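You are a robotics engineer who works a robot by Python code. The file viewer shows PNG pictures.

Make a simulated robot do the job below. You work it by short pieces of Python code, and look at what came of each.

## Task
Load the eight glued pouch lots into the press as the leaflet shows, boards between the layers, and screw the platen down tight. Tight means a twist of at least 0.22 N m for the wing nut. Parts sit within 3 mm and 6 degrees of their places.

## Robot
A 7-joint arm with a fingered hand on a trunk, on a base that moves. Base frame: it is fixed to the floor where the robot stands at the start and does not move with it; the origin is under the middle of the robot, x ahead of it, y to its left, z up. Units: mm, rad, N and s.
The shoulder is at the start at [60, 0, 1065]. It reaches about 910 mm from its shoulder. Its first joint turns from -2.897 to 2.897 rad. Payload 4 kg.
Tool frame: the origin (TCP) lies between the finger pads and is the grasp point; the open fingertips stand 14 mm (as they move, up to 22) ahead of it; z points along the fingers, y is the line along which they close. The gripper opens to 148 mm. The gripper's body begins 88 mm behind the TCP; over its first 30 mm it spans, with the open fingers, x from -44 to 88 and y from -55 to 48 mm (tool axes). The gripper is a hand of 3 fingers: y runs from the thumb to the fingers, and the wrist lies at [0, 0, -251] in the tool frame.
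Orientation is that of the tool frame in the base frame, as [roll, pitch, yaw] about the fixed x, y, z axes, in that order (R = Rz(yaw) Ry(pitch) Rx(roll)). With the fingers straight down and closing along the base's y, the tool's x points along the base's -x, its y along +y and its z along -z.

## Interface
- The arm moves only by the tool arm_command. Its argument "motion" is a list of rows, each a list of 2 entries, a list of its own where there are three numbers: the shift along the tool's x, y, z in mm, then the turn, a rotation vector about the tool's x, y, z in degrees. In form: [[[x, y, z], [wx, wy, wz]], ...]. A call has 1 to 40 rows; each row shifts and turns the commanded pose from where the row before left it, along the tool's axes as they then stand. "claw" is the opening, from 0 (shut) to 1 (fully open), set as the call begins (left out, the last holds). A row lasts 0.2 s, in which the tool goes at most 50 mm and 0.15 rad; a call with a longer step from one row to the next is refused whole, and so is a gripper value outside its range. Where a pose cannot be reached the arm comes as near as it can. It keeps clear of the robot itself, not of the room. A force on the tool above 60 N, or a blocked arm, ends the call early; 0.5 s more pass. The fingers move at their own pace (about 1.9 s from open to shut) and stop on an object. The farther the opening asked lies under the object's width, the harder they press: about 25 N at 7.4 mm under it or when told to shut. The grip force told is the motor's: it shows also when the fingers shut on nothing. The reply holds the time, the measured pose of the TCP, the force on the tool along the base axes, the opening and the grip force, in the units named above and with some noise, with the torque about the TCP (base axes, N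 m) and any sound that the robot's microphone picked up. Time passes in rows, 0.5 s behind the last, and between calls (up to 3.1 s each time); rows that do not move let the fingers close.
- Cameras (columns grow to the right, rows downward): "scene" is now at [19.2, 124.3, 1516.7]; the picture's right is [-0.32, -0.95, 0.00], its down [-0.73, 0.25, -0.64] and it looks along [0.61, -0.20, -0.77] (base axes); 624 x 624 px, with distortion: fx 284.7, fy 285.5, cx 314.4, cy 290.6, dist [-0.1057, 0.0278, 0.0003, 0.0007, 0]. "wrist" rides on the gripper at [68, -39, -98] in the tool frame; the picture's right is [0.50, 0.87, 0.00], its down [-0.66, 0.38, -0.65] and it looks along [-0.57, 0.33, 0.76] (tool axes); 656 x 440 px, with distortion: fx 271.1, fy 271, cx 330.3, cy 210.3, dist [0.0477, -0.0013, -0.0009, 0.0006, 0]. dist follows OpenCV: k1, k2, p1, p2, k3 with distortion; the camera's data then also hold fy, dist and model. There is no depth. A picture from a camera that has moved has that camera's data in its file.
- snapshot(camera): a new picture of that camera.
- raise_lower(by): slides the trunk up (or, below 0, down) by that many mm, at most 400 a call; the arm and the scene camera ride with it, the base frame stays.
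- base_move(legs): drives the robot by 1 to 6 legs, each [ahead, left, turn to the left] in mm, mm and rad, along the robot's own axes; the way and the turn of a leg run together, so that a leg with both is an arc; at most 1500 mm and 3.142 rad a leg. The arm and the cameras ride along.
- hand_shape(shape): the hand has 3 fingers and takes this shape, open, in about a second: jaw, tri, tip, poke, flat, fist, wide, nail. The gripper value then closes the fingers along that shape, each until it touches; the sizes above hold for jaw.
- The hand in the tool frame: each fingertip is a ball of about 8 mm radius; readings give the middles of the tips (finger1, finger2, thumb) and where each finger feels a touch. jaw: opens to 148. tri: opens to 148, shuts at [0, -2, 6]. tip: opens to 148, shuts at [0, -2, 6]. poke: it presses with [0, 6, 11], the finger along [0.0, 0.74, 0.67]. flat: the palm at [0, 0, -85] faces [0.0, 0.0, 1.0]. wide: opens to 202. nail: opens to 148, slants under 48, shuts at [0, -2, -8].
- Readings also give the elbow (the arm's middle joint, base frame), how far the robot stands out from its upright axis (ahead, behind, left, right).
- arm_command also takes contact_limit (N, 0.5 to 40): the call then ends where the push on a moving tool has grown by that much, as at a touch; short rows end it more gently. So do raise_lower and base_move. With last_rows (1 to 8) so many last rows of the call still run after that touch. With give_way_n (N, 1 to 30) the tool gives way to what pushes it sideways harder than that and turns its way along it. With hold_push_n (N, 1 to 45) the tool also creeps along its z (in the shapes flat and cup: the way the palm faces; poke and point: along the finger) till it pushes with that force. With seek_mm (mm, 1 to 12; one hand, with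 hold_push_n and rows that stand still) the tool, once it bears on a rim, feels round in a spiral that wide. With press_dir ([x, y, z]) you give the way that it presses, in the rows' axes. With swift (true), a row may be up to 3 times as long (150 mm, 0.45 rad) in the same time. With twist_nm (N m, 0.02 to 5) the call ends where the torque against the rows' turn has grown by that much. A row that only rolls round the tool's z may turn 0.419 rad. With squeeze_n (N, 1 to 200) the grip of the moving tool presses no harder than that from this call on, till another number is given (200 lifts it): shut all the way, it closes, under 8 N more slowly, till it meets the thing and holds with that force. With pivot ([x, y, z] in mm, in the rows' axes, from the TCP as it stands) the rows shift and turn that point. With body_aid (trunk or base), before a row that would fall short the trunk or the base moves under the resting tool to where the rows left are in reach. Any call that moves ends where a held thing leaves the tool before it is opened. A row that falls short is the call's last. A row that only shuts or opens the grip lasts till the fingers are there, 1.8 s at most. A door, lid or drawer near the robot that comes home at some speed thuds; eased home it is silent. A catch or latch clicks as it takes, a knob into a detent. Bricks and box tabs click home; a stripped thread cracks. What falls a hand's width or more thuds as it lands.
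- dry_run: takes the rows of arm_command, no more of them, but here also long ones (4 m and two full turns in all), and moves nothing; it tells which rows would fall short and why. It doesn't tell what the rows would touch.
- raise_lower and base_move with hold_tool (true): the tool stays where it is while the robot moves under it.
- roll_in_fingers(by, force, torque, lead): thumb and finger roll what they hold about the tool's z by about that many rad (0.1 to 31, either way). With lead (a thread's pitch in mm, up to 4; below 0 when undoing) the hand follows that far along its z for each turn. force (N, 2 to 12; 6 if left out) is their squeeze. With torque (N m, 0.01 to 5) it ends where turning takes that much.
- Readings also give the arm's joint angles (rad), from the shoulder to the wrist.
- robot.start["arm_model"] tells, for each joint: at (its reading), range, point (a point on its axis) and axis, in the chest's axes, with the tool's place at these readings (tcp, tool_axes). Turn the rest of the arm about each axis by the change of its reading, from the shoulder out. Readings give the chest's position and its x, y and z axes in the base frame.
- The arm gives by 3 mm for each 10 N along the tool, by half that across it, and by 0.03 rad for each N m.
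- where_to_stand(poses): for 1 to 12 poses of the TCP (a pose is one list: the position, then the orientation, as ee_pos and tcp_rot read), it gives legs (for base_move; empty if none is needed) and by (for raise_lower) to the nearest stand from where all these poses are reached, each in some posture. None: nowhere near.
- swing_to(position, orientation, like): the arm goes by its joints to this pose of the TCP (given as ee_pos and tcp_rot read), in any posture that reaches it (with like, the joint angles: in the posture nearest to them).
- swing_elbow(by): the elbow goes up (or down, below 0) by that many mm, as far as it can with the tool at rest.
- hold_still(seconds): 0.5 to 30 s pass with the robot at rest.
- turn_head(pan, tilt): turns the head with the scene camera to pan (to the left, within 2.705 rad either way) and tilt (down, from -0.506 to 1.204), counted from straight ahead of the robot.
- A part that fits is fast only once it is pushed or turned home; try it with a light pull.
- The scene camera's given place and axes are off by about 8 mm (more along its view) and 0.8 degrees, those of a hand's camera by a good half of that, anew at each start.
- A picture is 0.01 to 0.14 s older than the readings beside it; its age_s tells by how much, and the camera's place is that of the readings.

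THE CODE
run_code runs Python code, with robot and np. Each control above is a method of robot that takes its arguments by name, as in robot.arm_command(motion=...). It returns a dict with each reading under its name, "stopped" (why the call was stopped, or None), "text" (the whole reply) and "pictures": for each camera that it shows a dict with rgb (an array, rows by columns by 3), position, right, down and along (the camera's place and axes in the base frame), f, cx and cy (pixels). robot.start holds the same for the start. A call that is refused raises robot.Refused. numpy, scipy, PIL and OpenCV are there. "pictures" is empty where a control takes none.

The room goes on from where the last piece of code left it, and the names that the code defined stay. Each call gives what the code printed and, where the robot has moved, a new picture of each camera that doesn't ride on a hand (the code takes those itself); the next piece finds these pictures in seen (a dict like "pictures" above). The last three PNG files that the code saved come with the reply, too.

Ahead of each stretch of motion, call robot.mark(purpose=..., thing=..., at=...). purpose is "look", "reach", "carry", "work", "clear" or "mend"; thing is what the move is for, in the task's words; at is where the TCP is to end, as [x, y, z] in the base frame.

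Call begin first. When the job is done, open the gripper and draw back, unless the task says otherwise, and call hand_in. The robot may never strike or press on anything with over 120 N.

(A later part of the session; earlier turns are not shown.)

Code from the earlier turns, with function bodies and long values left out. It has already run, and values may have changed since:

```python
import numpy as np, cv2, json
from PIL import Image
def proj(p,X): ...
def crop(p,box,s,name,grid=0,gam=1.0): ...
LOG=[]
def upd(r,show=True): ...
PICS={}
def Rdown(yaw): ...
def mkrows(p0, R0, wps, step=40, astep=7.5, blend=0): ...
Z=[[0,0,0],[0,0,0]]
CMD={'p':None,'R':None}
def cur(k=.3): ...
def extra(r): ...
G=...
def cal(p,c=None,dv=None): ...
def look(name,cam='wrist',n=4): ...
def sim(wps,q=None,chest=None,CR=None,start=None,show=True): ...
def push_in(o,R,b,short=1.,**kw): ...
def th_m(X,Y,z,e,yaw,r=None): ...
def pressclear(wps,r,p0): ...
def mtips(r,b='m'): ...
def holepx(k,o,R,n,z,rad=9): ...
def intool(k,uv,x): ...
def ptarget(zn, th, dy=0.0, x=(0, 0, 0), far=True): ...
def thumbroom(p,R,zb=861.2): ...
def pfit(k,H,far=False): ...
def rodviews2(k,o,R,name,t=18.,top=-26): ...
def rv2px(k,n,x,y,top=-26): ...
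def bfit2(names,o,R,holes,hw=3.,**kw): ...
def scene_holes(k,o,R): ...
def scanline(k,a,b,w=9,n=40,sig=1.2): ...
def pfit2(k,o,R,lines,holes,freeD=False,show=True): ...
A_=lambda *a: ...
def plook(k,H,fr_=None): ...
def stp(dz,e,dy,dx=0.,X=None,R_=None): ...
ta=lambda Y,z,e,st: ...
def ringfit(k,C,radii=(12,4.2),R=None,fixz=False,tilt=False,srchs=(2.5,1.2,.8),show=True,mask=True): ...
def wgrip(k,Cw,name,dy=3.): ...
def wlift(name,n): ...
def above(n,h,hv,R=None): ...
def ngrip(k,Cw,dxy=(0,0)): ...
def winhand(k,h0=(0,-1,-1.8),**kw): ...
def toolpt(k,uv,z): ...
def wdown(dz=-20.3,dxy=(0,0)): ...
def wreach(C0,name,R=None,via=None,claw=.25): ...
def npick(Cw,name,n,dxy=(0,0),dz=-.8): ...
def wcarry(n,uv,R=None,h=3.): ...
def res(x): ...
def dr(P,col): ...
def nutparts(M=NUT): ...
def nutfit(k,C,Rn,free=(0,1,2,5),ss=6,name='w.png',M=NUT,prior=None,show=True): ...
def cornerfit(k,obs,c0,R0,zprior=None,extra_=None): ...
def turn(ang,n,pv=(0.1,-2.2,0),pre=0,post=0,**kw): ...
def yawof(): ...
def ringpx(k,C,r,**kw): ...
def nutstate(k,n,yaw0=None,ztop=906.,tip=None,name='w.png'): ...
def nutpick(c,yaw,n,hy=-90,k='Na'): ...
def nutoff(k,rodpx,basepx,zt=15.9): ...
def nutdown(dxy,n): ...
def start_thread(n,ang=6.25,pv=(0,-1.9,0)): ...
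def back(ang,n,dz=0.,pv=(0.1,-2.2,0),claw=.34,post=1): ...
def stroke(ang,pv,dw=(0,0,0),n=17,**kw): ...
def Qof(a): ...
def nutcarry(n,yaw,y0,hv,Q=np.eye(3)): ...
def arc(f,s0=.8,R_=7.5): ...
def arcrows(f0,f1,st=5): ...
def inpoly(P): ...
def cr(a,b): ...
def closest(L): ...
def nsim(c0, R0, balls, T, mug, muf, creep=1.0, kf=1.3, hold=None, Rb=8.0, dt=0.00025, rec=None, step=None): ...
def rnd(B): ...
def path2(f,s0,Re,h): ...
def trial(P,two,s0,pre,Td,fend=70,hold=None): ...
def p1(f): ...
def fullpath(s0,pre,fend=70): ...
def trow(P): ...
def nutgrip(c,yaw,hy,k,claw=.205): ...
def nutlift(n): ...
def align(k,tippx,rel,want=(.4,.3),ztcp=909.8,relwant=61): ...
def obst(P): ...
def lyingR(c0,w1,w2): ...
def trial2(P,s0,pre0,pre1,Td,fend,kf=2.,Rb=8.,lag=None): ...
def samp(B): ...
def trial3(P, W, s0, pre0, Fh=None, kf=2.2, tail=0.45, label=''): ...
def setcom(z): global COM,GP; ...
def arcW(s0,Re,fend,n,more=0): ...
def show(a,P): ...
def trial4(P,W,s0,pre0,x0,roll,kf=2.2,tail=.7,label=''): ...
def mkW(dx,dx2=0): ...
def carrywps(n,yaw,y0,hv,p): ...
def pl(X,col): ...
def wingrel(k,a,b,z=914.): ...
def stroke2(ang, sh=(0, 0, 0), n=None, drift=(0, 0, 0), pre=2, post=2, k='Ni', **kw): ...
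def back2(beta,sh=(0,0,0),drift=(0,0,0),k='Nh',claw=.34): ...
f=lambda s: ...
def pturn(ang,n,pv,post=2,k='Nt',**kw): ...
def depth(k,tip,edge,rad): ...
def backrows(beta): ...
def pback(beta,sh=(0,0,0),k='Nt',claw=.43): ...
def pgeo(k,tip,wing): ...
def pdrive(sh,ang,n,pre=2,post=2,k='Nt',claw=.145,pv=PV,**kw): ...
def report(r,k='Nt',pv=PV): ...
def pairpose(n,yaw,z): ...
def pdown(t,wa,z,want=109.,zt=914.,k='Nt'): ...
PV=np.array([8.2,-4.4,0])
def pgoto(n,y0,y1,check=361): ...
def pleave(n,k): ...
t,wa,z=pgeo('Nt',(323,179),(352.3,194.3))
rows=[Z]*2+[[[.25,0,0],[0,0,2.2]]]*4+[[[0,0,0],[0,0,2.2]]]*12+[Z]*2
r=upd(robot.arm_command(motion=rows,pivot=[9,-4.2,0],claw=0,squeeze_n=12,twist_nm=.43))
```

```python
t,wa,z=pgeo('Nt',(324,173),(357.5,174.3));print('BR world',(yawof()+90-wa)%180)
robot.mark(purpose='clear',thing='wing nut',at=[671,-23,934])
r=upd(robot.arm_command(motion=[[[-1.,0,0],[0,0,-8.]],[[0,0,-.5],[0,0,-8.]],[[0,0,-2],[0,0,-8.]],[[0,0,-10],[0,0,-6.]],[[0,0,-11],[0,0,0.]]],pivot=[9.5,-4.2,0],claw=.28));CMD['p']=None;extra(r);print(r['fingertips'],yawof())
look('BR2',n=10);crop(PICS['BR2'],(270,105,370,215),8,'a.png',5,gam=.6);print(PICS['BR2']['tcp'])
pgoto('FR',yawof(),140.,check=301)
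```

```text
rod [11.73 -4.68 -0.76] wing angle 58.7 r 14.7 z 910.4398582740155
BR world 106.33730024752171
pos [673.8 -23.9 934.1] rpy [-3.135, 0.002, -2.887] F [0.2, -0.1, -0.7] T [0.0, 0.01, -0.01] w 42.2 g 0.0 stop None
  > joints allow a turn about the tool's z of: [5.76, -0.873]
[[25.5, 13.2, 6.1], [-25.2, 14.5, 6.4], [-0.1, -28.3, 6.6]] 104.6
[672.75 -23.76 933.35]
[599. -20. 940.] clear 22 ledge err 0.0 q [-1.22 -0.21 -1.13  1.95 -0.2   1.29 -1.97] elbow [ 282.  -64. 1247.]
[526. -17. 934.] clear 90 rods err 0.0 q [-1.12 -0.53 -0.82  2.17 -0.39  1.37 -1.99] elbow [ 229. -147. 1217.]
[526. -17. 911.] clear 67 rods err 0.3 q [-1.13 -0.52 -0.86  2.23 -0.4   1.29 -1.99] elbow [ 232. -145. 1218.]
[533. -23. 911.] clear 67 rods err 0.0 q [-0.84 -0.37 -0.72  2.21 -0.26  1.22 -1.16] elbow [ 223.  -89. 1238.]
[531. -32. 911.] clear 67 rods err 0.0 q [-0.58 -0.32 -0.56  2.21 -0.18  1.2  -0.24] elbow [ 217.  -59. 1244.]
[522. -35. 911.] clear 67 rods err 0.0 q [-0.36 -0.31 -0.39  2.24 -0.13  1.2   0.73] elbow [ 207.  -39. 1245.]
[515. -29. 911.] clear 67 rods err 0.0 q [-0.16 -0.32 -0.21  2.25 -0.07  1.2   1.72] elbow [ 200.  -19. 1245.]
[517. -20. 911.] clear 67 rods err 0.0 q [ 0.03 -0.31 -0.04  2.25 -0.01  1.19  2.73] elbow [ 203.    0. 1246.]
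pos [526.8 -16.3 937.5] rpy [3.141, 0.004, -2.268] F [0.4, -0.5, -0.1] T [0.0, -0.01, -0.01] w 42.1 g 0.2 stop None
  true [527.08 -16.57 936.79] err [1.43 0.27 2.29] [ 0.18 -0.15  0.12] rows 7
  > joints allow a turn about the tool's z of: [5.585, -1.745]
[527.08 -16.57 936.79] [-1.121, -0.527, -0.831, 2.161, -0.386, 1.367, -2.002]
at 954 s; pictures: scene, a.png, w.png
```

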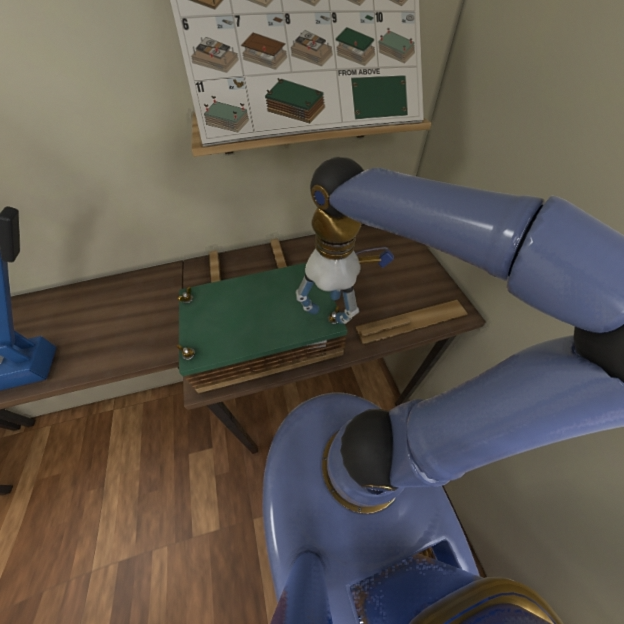

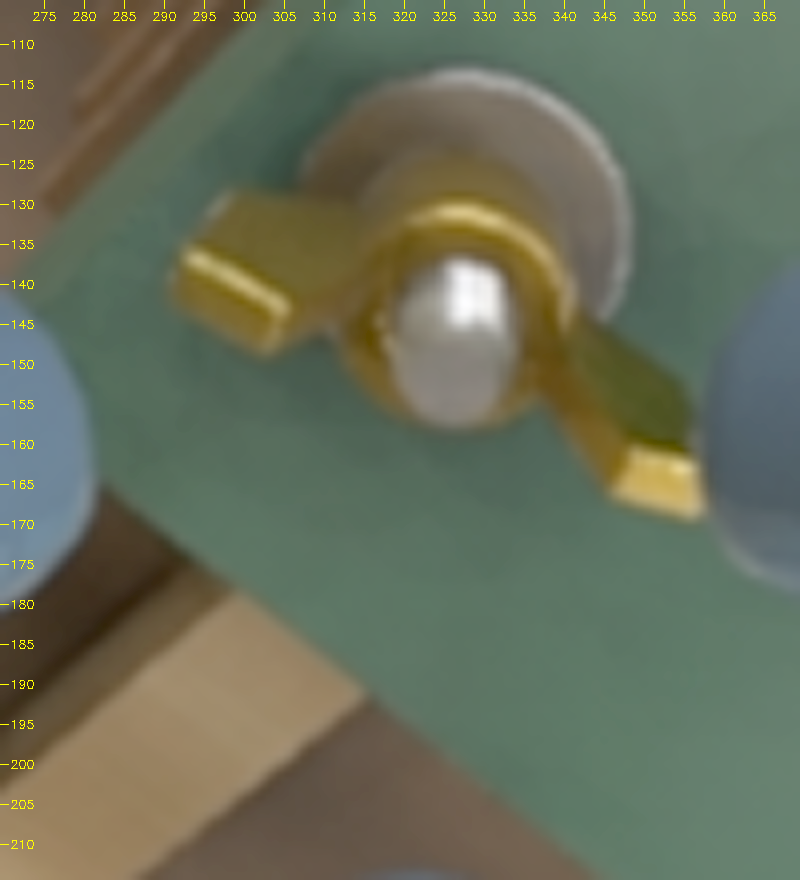

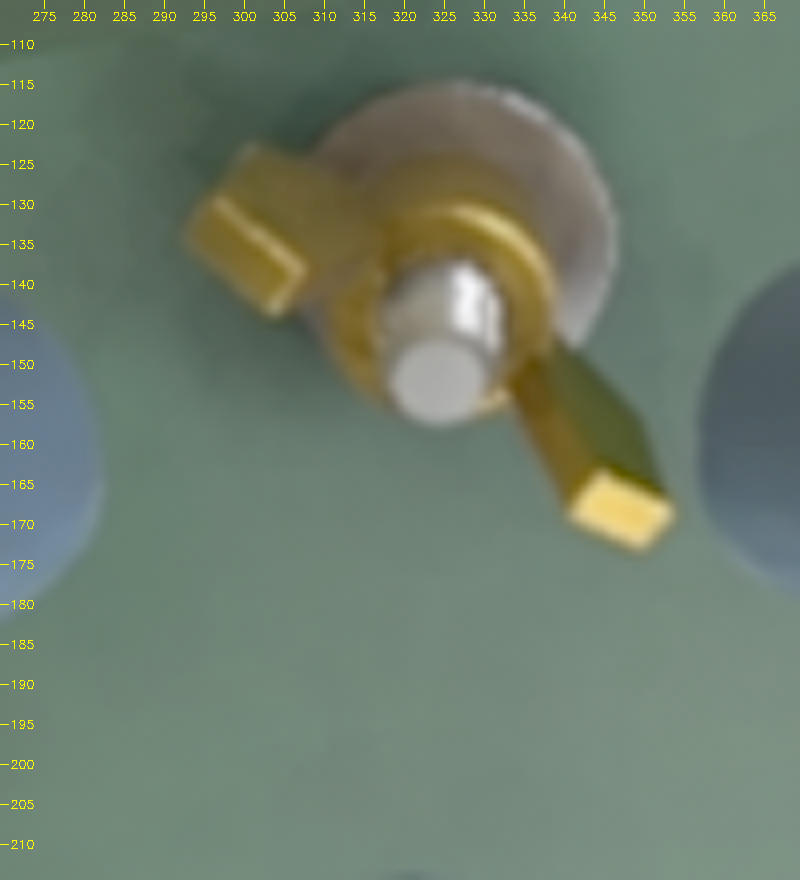

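```python
t,wa,z=pgeo('Nt',(324.2,152.2),(347.2,168.3));print('FR world',(yawof()+90-wa)%180,depth('Nt',(324.2,152.2),130.2,7.7),depth('Nt',(324.2,152.2),114.8,12))
r=pdown(t,wa,z,want=90.,zt=909.5)
```

```text
rod [ 7.63 -2.78 25.94] wing angle 95.8 r 15.3 z 937.1432370714481
FR world 134.3089109102225 9.75 19.7
pos [526.2 -15.2 909. ] rpy [3.139, 0.002, -2.369] F [0.1, -0.5, -0.8] T [0.02, 0.02, 0.02] w 42.1 g 0.2 stop None
  > joints allow a turn about the tool's z of: [5.411, -1.92]
[[25.5, 13.2, 6.1], [-25.2, 14.5, 6.4], [-0.1, -28.3, 6.6]] None 134.3
[526.48 -14.95 908.33]
at 955 s; pictures: scene, w.png
```

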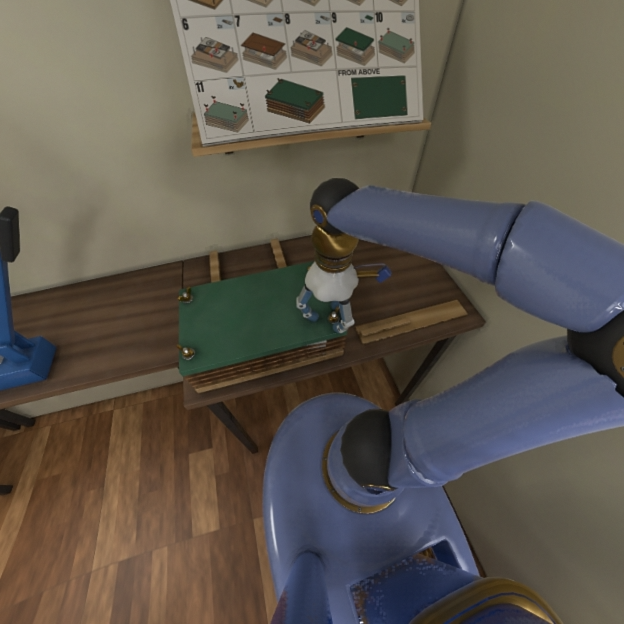

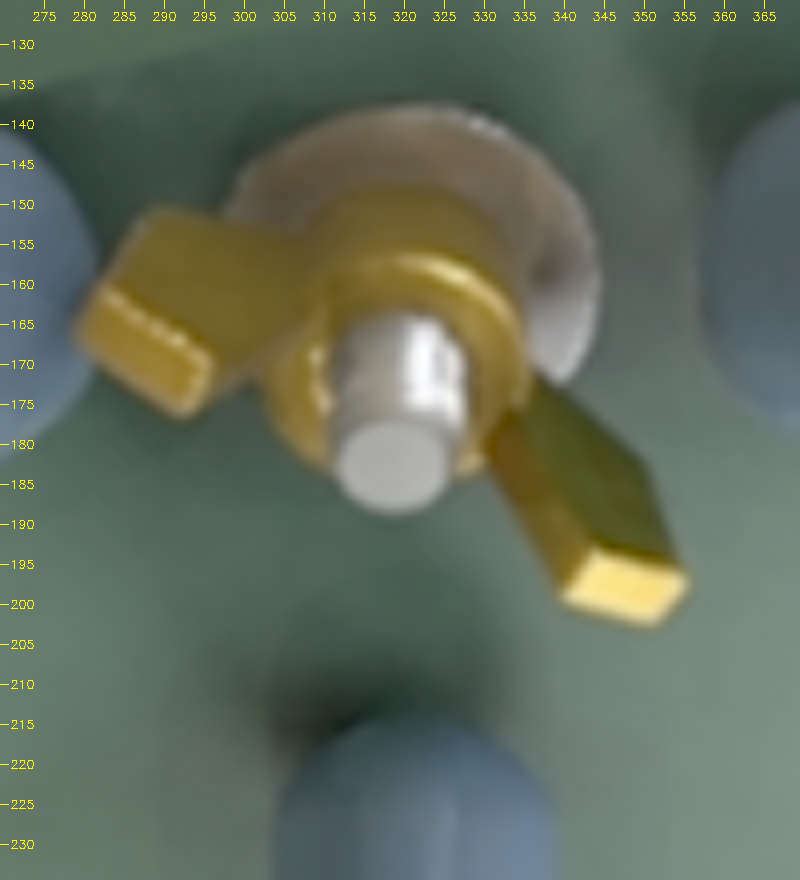

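```python
t,wa,z=pgeo('Nt',(318.7,183),(347.5,197.7));print('FR world',(yawof()+90-wa)%180)
robot.mark(purpose='work',thing='wing nut',at=pairpose('FR',100,908)[0].round(1).tolist())
r=upd(robot.arm_command(motion=[[[float(t[0]-8.8),float(t[1]+4.4),float(z-908.)],[0,0,0]]]))
rows=[Z]*2+[[[.15,0,0],[0,0,2.]]]*4+[[[0,0,0],[0,0,2.]]]*6+[Z]*2
r=upd(robot.arm_command(motion=rows,pivot=[8.6,-4.3,0],claw=0,squeeze_n=11,twist_nm=.4));report(r,pv=[9.5,-4,0])
```

```text
rod [ 6.92 -4.74 -2.54] wing angle 88.6 r 14.9 z 908.6638381955916
FR world 135.70837044350836
pos [528.7 -13.9 908.4] rpy [3.139, 0.0, -2.369] F [0.7, 0.4, 0.9] T [0.01, -0.01, 0.04] w 42.1 g 0.0 stop None
pos [532.5 -14.3 906.6] rpy [3.135, 0.01, -2.663] F [3.3, -1.8, -0.2] T [0.03, -0.11, 0.26] w 10.8 g 11.1 stop stopped in row 12: the torque grew by the amount asked; the commanded pose is now the measured one
  > touch: [[18.2, 8.9, 4.8], [3.5, -2.5, 4.2], [4.5, -12.2, 11.1]]
  > joints allow a turn about the tool's z of: [5.061, -2.269]
  > stopped in row 12: the torque grew by the amount asked; the commanded pose is now the measured one
  tips [[21.8, 7.2, 4.9], [1.3, 1.1, 1.5], [0.3, -10.5, 5.9]] yaw 117.4 F tool [-2.1 -3.1  0.2] T about rod 0.222
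[532.15 -14.64 908.23]
at 962 s; pictures: scene, w.png
```

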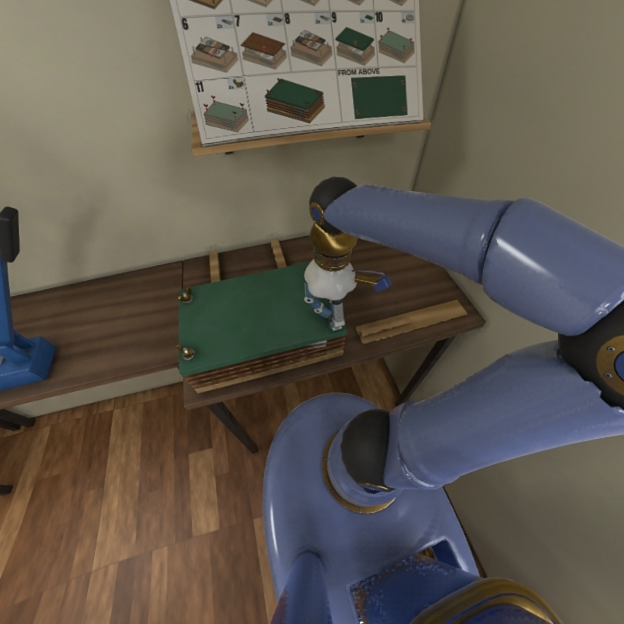

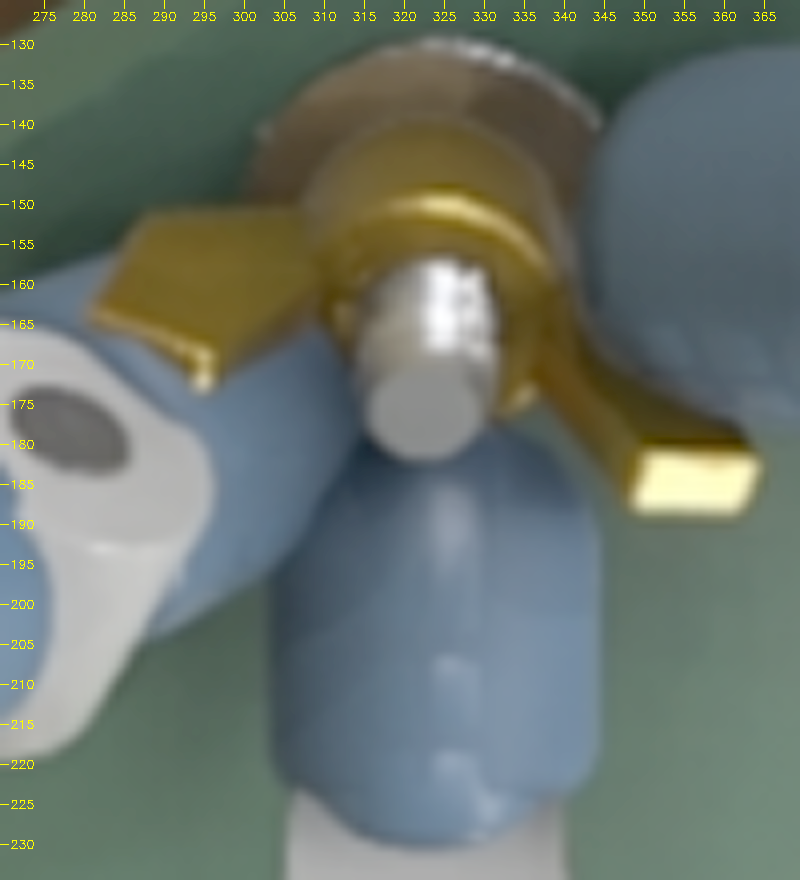

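```python
t,wa,z=pgeo('Nt',(322.6,176.3),(356.3,185));print('FR world',(yawof()+90-wa)%180)
r=upd(robot.arm_command(motion=[[[0,0,-1.5],[0,0,0]]]+[[[0,0,0],[0,0,1.5]]]*3+[Z]*2,pivot=[10,-4.6,0],twist_nm=.19));report(r,pv=t)
```

```text
rod [11.7  -5.31 -3.78] wing angle 73.4 r 15.1 z 907.4173530183577
FR world 133.99946936569802
pos [533.2 -15.6 909.3] rpy [3.136, 0.01, -2.736] F [3.3, -1.5, -2.2] T [0.0, 0.04, 0.32] w 10.7 g 11.6 stop None
  > mean force: [3.47, -1.04, -2.7]
  > touch: [[18.4, 7.9, 5.3], -, [4.1, -12.7, 1.8]]
  > joints allow a turn about the tool's z of: [5.061, -2.269]
  tips [[24.0, 5.9, 6.4], [1.3, 1.1, 1.5], [0.3, -10.5, 4.8]] yaw 113.2 F tool [-2.8 -2.3  2.7] T about rod 0.278
[532.72 -15.13 908.96]
at 963 s; pictures: scene, w.png
```

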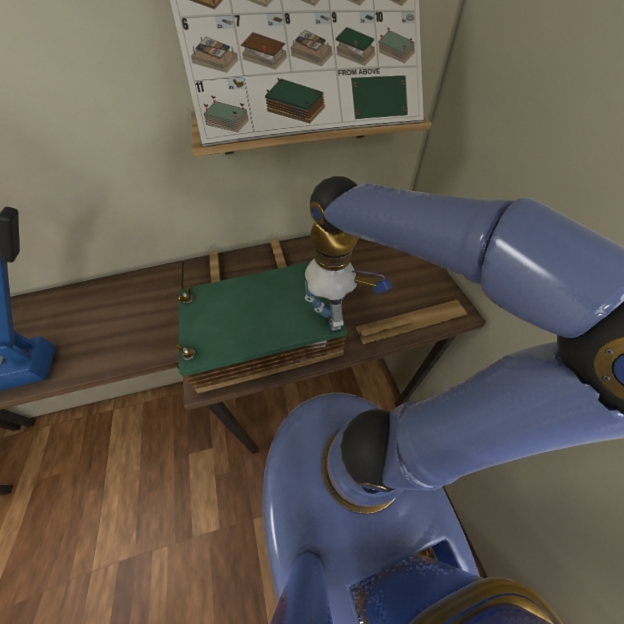

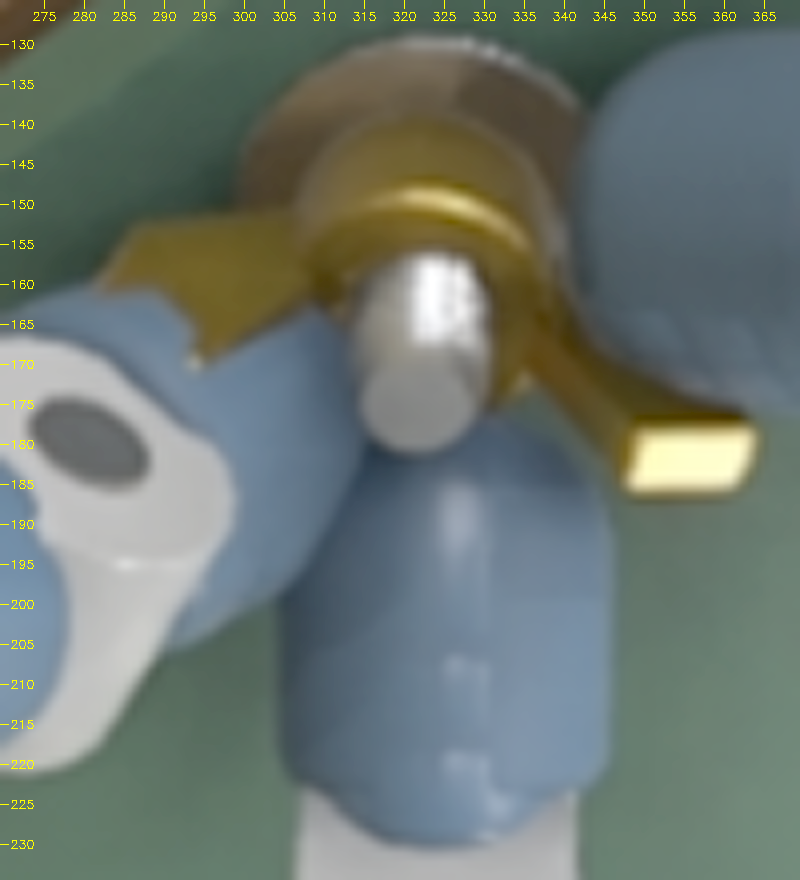

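```python
t,wa,z=pgeo('Nt',(321.8,175.3),(355.8,181.8));print('FR world',(yawof()+90-wa)%180)
r=upd(robot.arm_command(motion=[[[.3,0,0],[0,0,1.5]]]*2+[Z]*2,pivot=[10.5,-5,0],squeeze_n=12,twist_nm=.14));report(r,pv=t)
```

```text
rod [10.96 -5.34 -2.07] wing angle 69.0 r 15.2 z 909.1281701551693
FR world 134.17171703825215
pos [533.  -15.3 909.9] rpy [3.132, 0.012, -2.791] F [6.0, 1.1, -0.3] T [-0.03, 0.07, 0.38] w 11.4 g 11.9 stop None
  > mean force: [5.47, 0.53, -1.38]
  > touch: [[20.3, 6.9, 5.9], -, [4.7, -11.6, 0.3]]
  > joints allow a turn about the tool's z of: [5.061, -2.269]
  tips [[25.0, 6.2, 5.9], [2.9, 2.6, 0.0], [0.3, -9.6, 4.1]] yaw 110.1 F tool [-5.3 -1.4  1.4] T about rod 0.336
[533.88 -14.87 908.63]
at 964 s; pictures: scene, w.png
```

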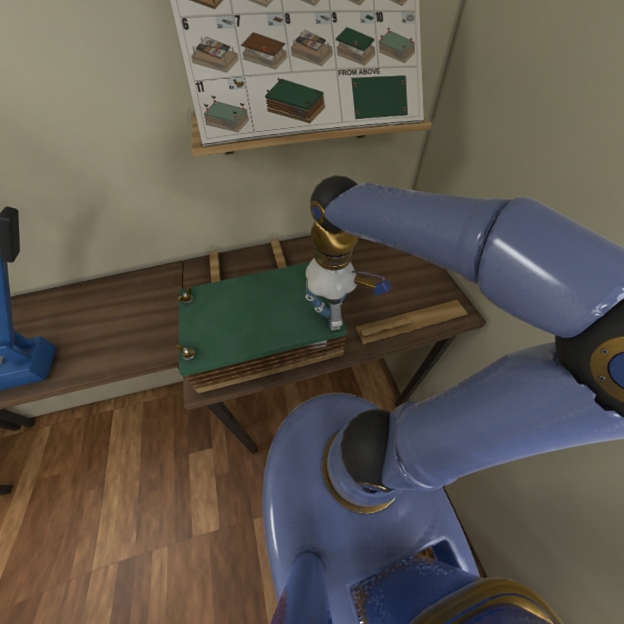

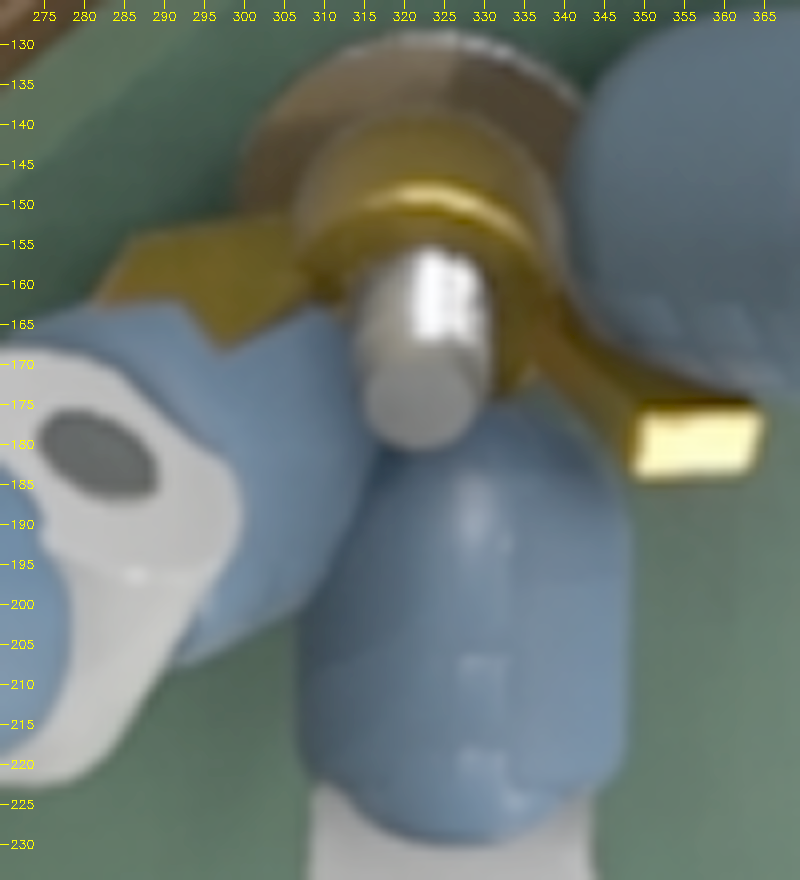

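```python
pleave('FR','FR2')
p,R=cur(0);y0=yawof();T=np.array([470,-170,1020.])
wps=[(p+[-8,-15,45],None),(T,Rdown(y0-20))]
sim(wps);rows=mkrows(p,R,wps,36,8,1);tx=robot.dry_run(motion=rows)['text'];print(tx)
robot.mark(purpose='clear',thing='press',at=T.tolist())
if tx.startswith('every'):
    r=upd(robot.arm_command(motion=rows+[Z]*2,claw=.8));CMD['p']=None;extra(r);print(r['elbow'])
look('End',n=8);Image.fromarray(cv2.resize(PICS['End']['rgb'].astype(np.uint8),None,fx=1.7,fy=1.7,interpolation=cv2.INTER_CUBIC)).save('b.png')
S=np.mean([robot.snapshot(camera='scene')['pictures']['scene']['rgb'].astype(float) for _ in range(8)],0)
Image.fromarray(cv2.resize((255*(S[225:425,150:400]/255)**.75).astype(np.uint8),None,fx=4.5,fy=4.5,interpolation=cv2.INTER_CUBIC)).save('c.png')
```

```text
pos [530.2 -14.1 933.7] rpy [-3.141, 0.013, -2.401] F [0.1, 0.2, 0.4] T [0.03, 0.0, 0.0] w 42.7 g 0.0 stop None
  > joints allow a turn about the tool's z of: [5.411, -1.92]
[[25.2, 15.4, 6.1], [-24.6, 15.8, 5.6], [-0.2, -28.8, 6.0]] 132.4
[528.85 -13.44 934.24]
[521. -28. 979.] clear 101 rods err 0.3 q [-1.03 -0.54 -0.74  2.06 -0.35  1.49 -1.92] elbow [ 212. -143. 1217.]
[ 470. -170. 1020.] clear 139 rods err 0.0 q [-0.8  -0.68 -0.83  1.91 -0.49  1.72 -1.94] elbow [ 155. -159. 1191.]
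every row is in reach
fingertips at the last pose, as now bent (base frame): [[444.0, -166.0, 1015.0], [490.0, -147.0, 1014.0], [483.0, -197.0, 1015.0]]
pos [ 472.  -168.1 1021. ] rpy [3.14, -0.005, -2.753] F [-0.7, -0.1, -0.2] T [0.03, -0.01, -0.02] w 116.5 g 0.1 stop None
  > mean force: [-0.05, -0.07, 0.15]
  > joints allow a turn about the tool's z of: [5.585, -1.396]
[156.3, -160.3, 1193.5]
at 967 s; pictures: scene, a.png, b.png, c.png
```

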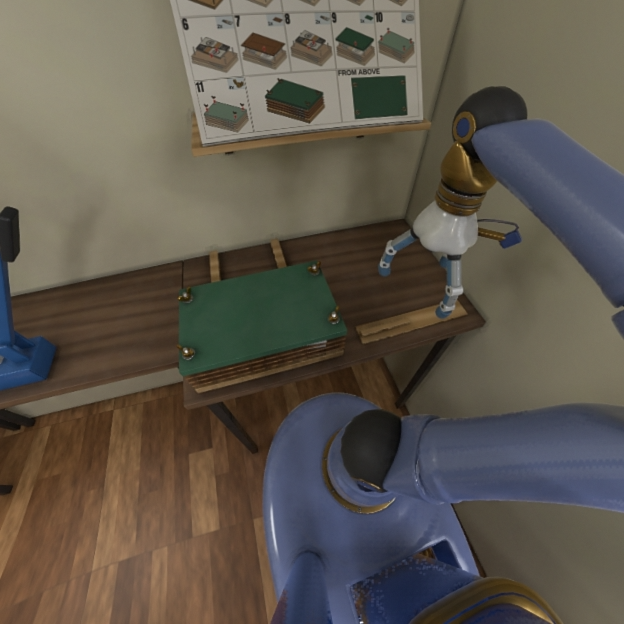

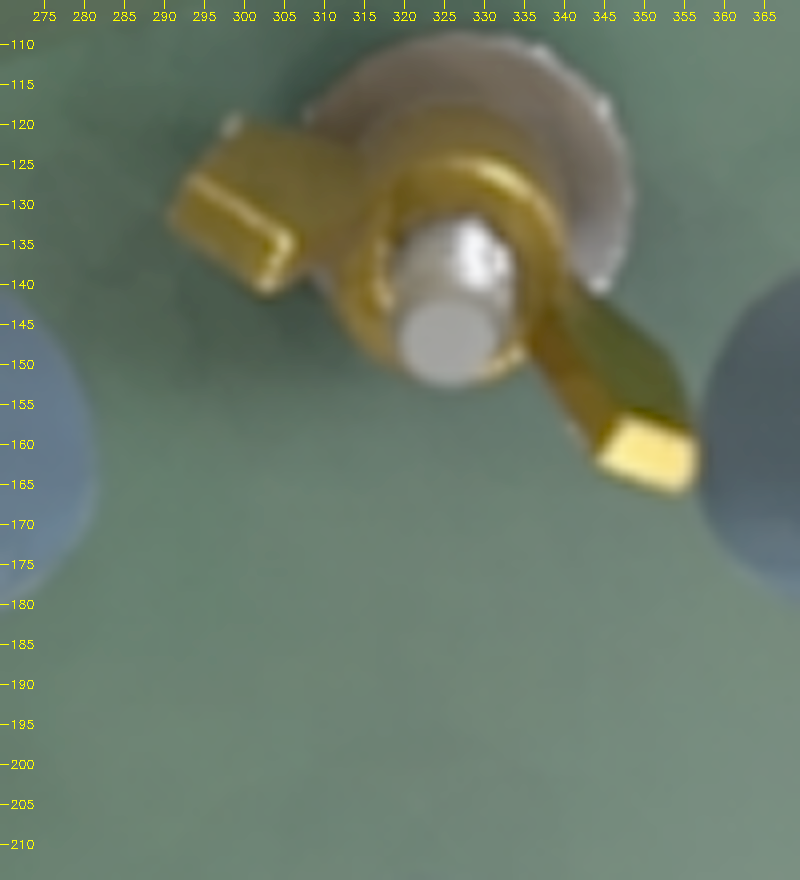

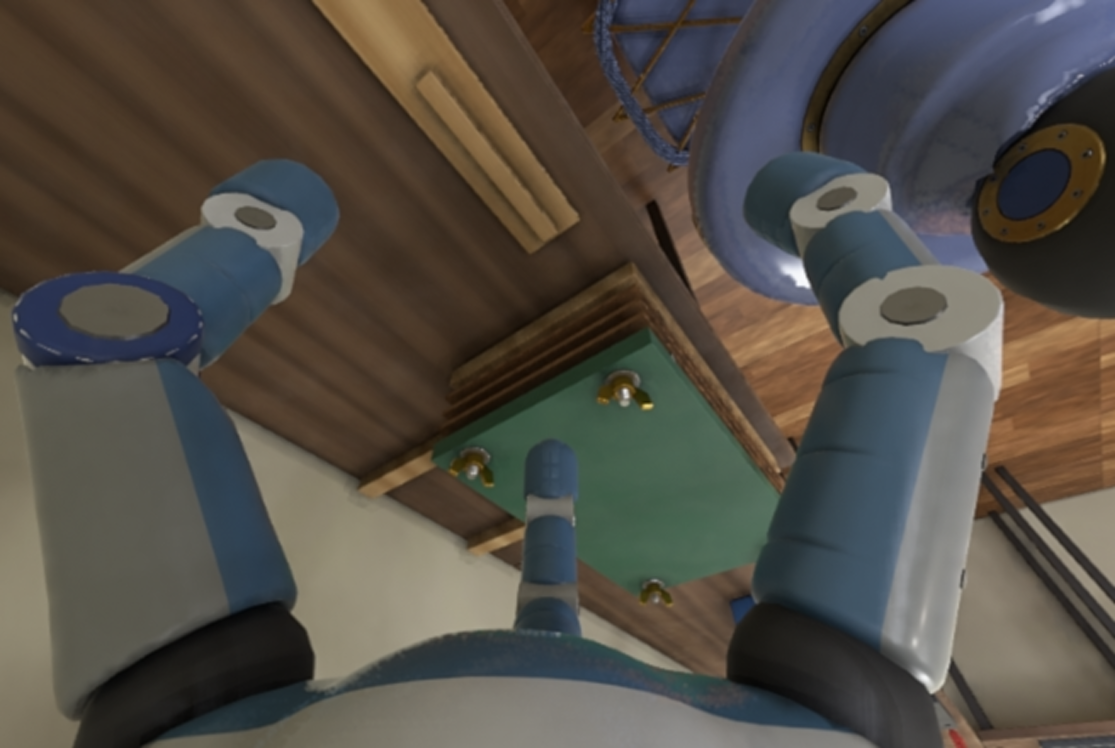

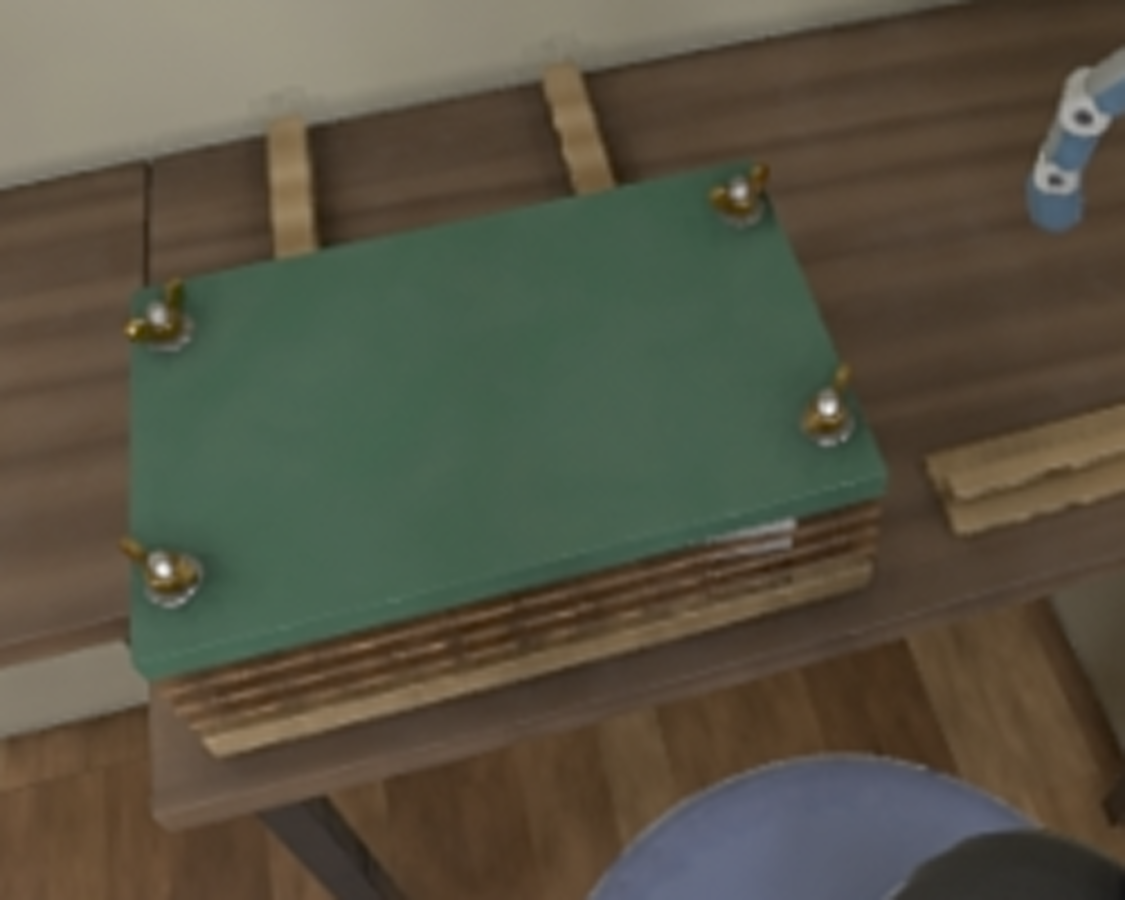

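```python
for i,l in enumerate(LOG):
    for s in l['text'].split('\n'):
        if any(w in s.lower() for w in('sound','crack','thud','click','heard')): print(i,l.get('clock'),s)
print('max force',max(np.linalg.norm(l['wrist_force']) for l in LOG))
f=lambda k:cv2.resize((255*(PICS[k]['rgb'].astype(float)/255)**.75).astype(np.uint8),None,fx=1.5,fy=1.5,interpolation=cv2.INTER_CUBIC)
Image.fromarray(f('FR2')).save('a.png')
crop(PICS['End'],(340,140,480,300),7,'b.png',20,gam=.65)
print([(k,PICS[k]['tcp'].round(0).tolist()) for k in PICS if 'tcp' in PICS[k]][-45:])
```

```text
max force 22.1201265819163
[('Wn1', [521.0, -217.0, 809.0]), ('Wg0', [556.0, -125.0, 784.0]), ('Wg1', [555.0, -125.0, 783.0]), ('S', [551.0, -125.0, 787.0]), ('Sn', [534.0, 276.0, 928.0]), ('Na', [515.0, -381.0, 828.0]), ('Ng', [518.0, -318.0, 817.0]), ('Nb', [532.0, 267.0, 929.0]), ('Nc', [524.0, -23.0, 916.0]), ('Nd', [525.0, -23.0, 913.0]), ('Ne', [521.0, -25.0, 911.0]), ('Nf', [522.0, -24.0, 910.0]), ('Ng2', [533.0, 267.0, 912.0]), ('Nh', [533.0, 270.0, 910.0]), ('Ni', [531.0, 264.0, 908.0]), ('Nh2', [661.0, -28.0, 908.0]), ('Ni2', [523.0, -22.0, 909.0]), ('Nr1', [524.0, -22.0, 910.0]), ('Nd2', [532.0, 267.0, 913.0]), ('Nr2', [672.0, 267.0, 911.0]), ('Sf', [519.0, -332.0, 863.0]), ('Nf1', [519.0, -332.0, 863.0]), ('Nf2', [510.0, -270.0, 822.0]), ('Nf3', [512.0, -270.0, 814.0]), ('Nf4', [515.0, -279.0, 809.0]), ('Nf5', [521.0, -280.0, 823.0]), ('Nf6', [520.0, -289.0, 814.0]), ('Nf7', [517.0, -318.0, 820.0]), ('Npre', [520.0, -317.0, 800.0]), ('Sx', [663.0, -27.0, 910.0]), ('Nr3', [665.0, -25.0, 910.0]), ('Nf8', [517.0, -318.0, 820.0]), ('Nf9', [521.0, -280.0, 821.0]), ('Nf10', [521.0, -286.0, 813.0]), ('Nf11', [520.0, -317.0, 814.0]), ('Ng3', [519.0, -318.0, 800.0]), ('Nt', [534.0, -15.0, 909.0]),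 ('FLdone', [543.0, 266.0, 933.0]), ('BR1', [672.0, -23.0, 934.0]), ('FR1', [525.0, -15.0, 933.0]), ('BL1', [668.0, 255.0, 934.0]), ('FL2', [545.0, 264.0, 937.0]), ('BR2', [673.0, -24.0, 933.0]), ('FR2', [529.0, -13.0, 934.0]), ('End', [472.0, -168.0, 1019.0])]
at 967 s; pictures: a.png, b.png
```

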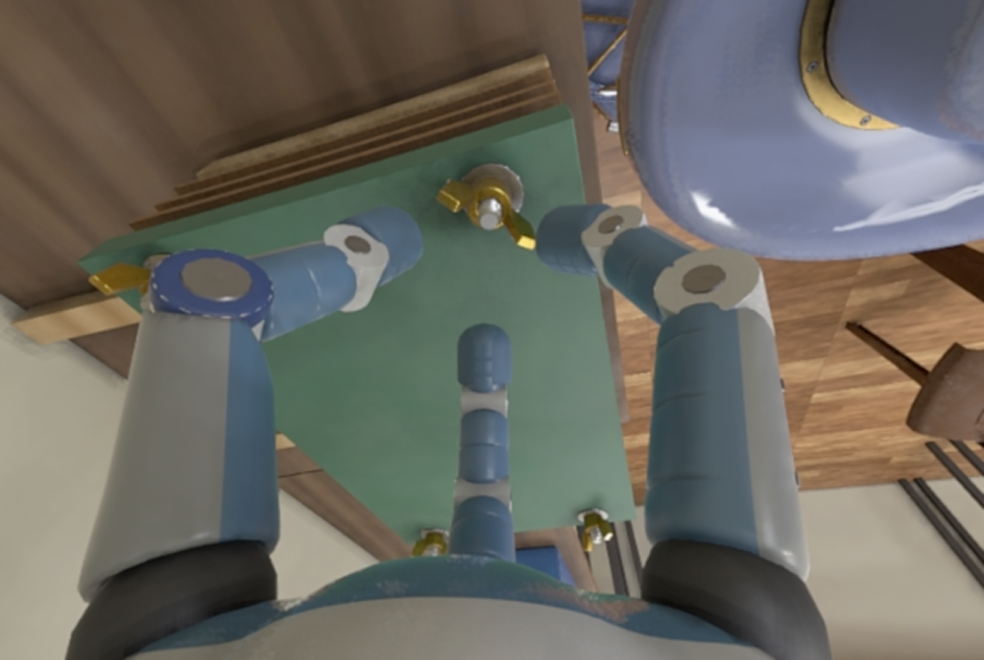

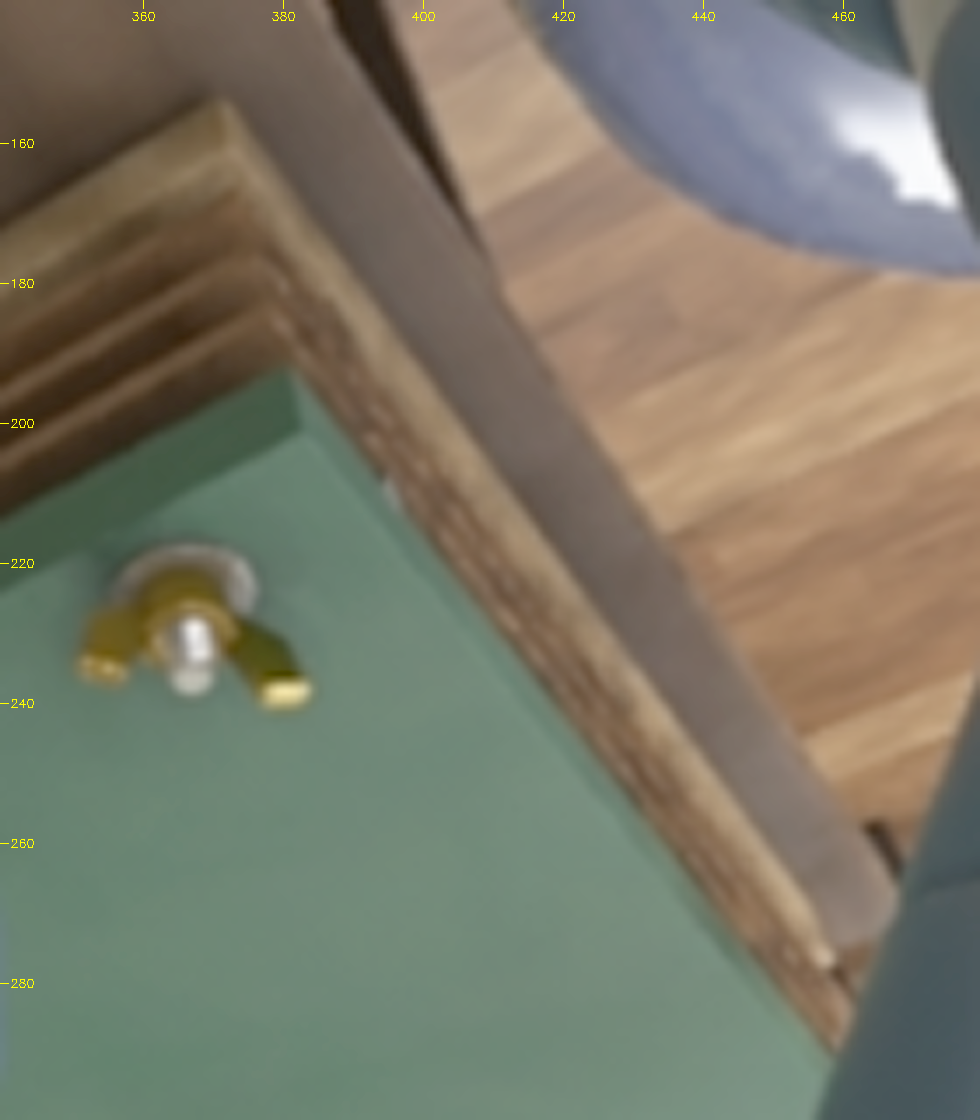

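```python
print([(k,PICS[k].get('cam'),PICS[k]['tcp'].round(0).tolist() if 'tcp' in PICS[k] else None) for k in PICS if PICS[k].get('cam')!='wrist'])
print([k for k in PICS if PICS[k].get('cam')=='wrist'])
print(G)
Image.fromarray(cv2.resize((255*(S[320:375,280:350]/255)**.7).astype(np.uint8),None,fx=14,fy=14,interpolation=cv2.INTER_CUBIC)).save('a.png')
```

```text
[('S0', 'scene', [607.0, 238.0, 880.0]), ('S1', 'scene', [623.0, -166.0, 1026.0]), ('S2', 'scene', [627.0, -204.0, 926.0]), ('S6', 'scene', [668.0, 126.0, 901.0]), ('S10', 'scene', [639.0, 150.0, 951.0]), ('S11', 'scene', [668.0, -277.0, 859.0]), ('S19', 'scene', [589.0, 127.0, 949.0]), ('S20', 'scene', [569.0, 570.0, 949.0]), ('S21', 'scene', [581.0, 352.0, 948.0]), ('S22', 'scene', [848.0, 65.0, 879.0]), ('S23', 'scene', [849.0, 102.0, 869.0]), ('S25', 'scene', [848.0, 14.0, 871.0]), ('S26', 'scene', [849.0, 87.0, 873.0]), ('S27', 'scene', [699.0, 316.0, 869.0]), ('S28', 'scene', [691.0, 336.0, 879.0]), ('S30', 'scene', [834.0, 309.0, 836.0]), ('S31', 'scene', [830.0, 310.0, 880.0]), ('S32', 'scene', [820.0, 305.0, 933.0]), ('S33', 'scene', [605.0, 236.0, 924.0]), ('S34', 'scene', [606.0, 236.0, 903.0]), ('S36', 'scene', [605.0, 233.0, 853.0]), ('S39', 'scene', [576.0, 346.0, 966.0]), ('S43', 'scene', [600.0, 135.0, 955.0]), ('Sq2', 'scene', [846.0, 82.0, 862.0]), ('Sq', 'scene', [839.0, 231.0, 838.0]), ('Sl', 'scene', [830.0, 241.0, 898.0]), ('St', 'scene', [665.0, 129.0, 877.0]), ('S4', 'scene', [571.0, 118.0, 891.0]), ('Sh', 'scene', [607.0, 301.0, 906.0]), ('Sw', 'scene', [528.0, -113.0, 834.0]), ('S', 'scene', [551.0, -125.0, 787.0]), ('Sn', 'scene', [534.0, 276.0, 928.0]), ('Sf', 'scene', [519.0, -332.0, 863.0]), ('Sx', 'scene', [663.0, -27.0, 910.0])]
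['W0', 'W1', 'W2', 'W3', 'W4', 'W5', 'W6', 'W7', 'W8', 'W9', 'W10', 'W11', 'W12', 'W13', 'W14', 'W15', 'W16', 'W17', 'W18', 'W19', 'W20', 'W21', 'W22', 'W23', 'W24', 'W25', 'W26', 'W27', 'W28', 'W29', 'W30', 'W31', 'W32', 'W33', 'W34', 'W35', 'W36', 'W37', 'W38', 'W39', 'W40', 'Wl', 'Wh', 'W41', 'W42', 'Wb', 'Wr', 'Wp', 'W43', 'Wq', 'Wq2', 'Wt', 'Wc', 'Wa', 'Wh2', 'Wh3', 'Wh4', 'Ww', 'Wg', 'Wn', 'Wg2', 'Wb2', 'Wd', 'Wn1', 'Wg0', 'Wg1', 'Na', 'Ng', 'Nb', 'Nc', 'Nd', 'Ne', 'Nf', 'Ng2', 'Nh', 'Ni', 'Nh2', 'Ni2', 'Nr1', 'Nd2', 'Nr2', 'Nf1', 'Nf2', 'Nf3', 'Nf4', 'Nf5', 'Nf6', 'Nf7', 'Npre', 'Nr3', 'Nf8', 'Nf9', 'Nf10', 'Nf11', 'Ng3', 'Nt', 'FLdone', 'BR1', 'FR1', 'BL1', 'FL2', 'BR2', 'FR2', 'End']
{'px': 598.5303709652035, 'py': 118.55683867679691, 'pz': 803.7651857328515, 'pa': -1.9525492320009534, 'L': 244.91291835203472, 'Ww': 109.95706393169553, 'Wn': 57.19724956097865, 'd': 45.931115666095266, 'ax': 69.81632275256318, 'ay': 146.9666079192388, 'zr': 911.1750082633555, 'b1x': 822.242994937439, 'b1y': 83.17647009853023, 'b1z': 832.5326527710225, 'b1a': -1.9024899708369274, 'mx': np.float64(828.955134179069), 'my': np.float64(123.2155334356184), 'mz': 816.6, 'ma': np.float64(-3.3825453369157144), 'cx': 598.4, 'cy': 119.3, 'cz': 891.8, 'ca': -1.97, 'tx': 598.4651854826018, 'ty': 118.92841933839846, 'ta': -1.9612746160004768, 'tz': 861.6, 'kx': 597.1989814426626, 'ky': 116.88864079278714, 'ka': -1.97, 'kz': 838.6294061200307}
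at 967 s; pictures: a.png
```

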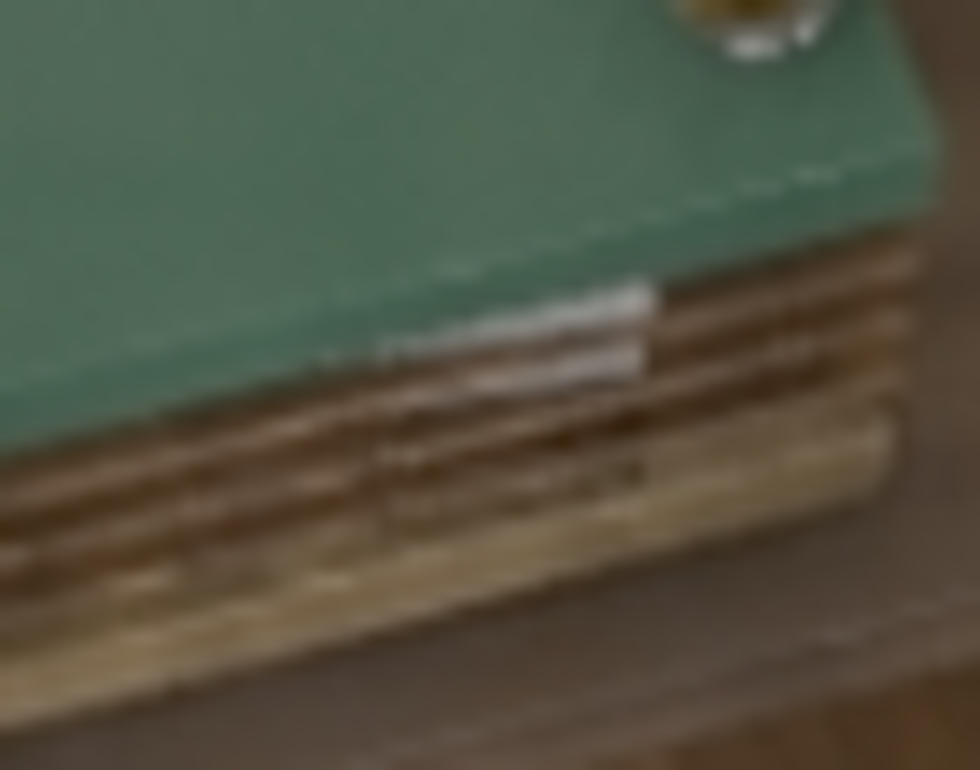

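```python
C=np.array([560,110,840.]);ims=[]
for k in('S10','S19','S43','St','S4','Sh','Sw','Sn'):
    q=cal(PICS[k]);u,v=proj(q,C)[0].round().astype(int);a=q['rgb'][v-75:v+55,u-100:u+110].astype(float)
    im=cv2.resize((255*(a/255)**.7).astype(np.uint8),None,fx=3,fy=3,interpolation=cv2.INTER_CUBIC);cv2.putText(im,k,(5,20),0,.7,(255,255,0),2);ims.append(cv2.resize(im,(630,390)))
Image.fromarray(np.vstack([np.hstack(ims[i:i+2]) for i in range(0,8,2)])).save('a.png')
```

```text
at 967 s; pictures: a.png
```

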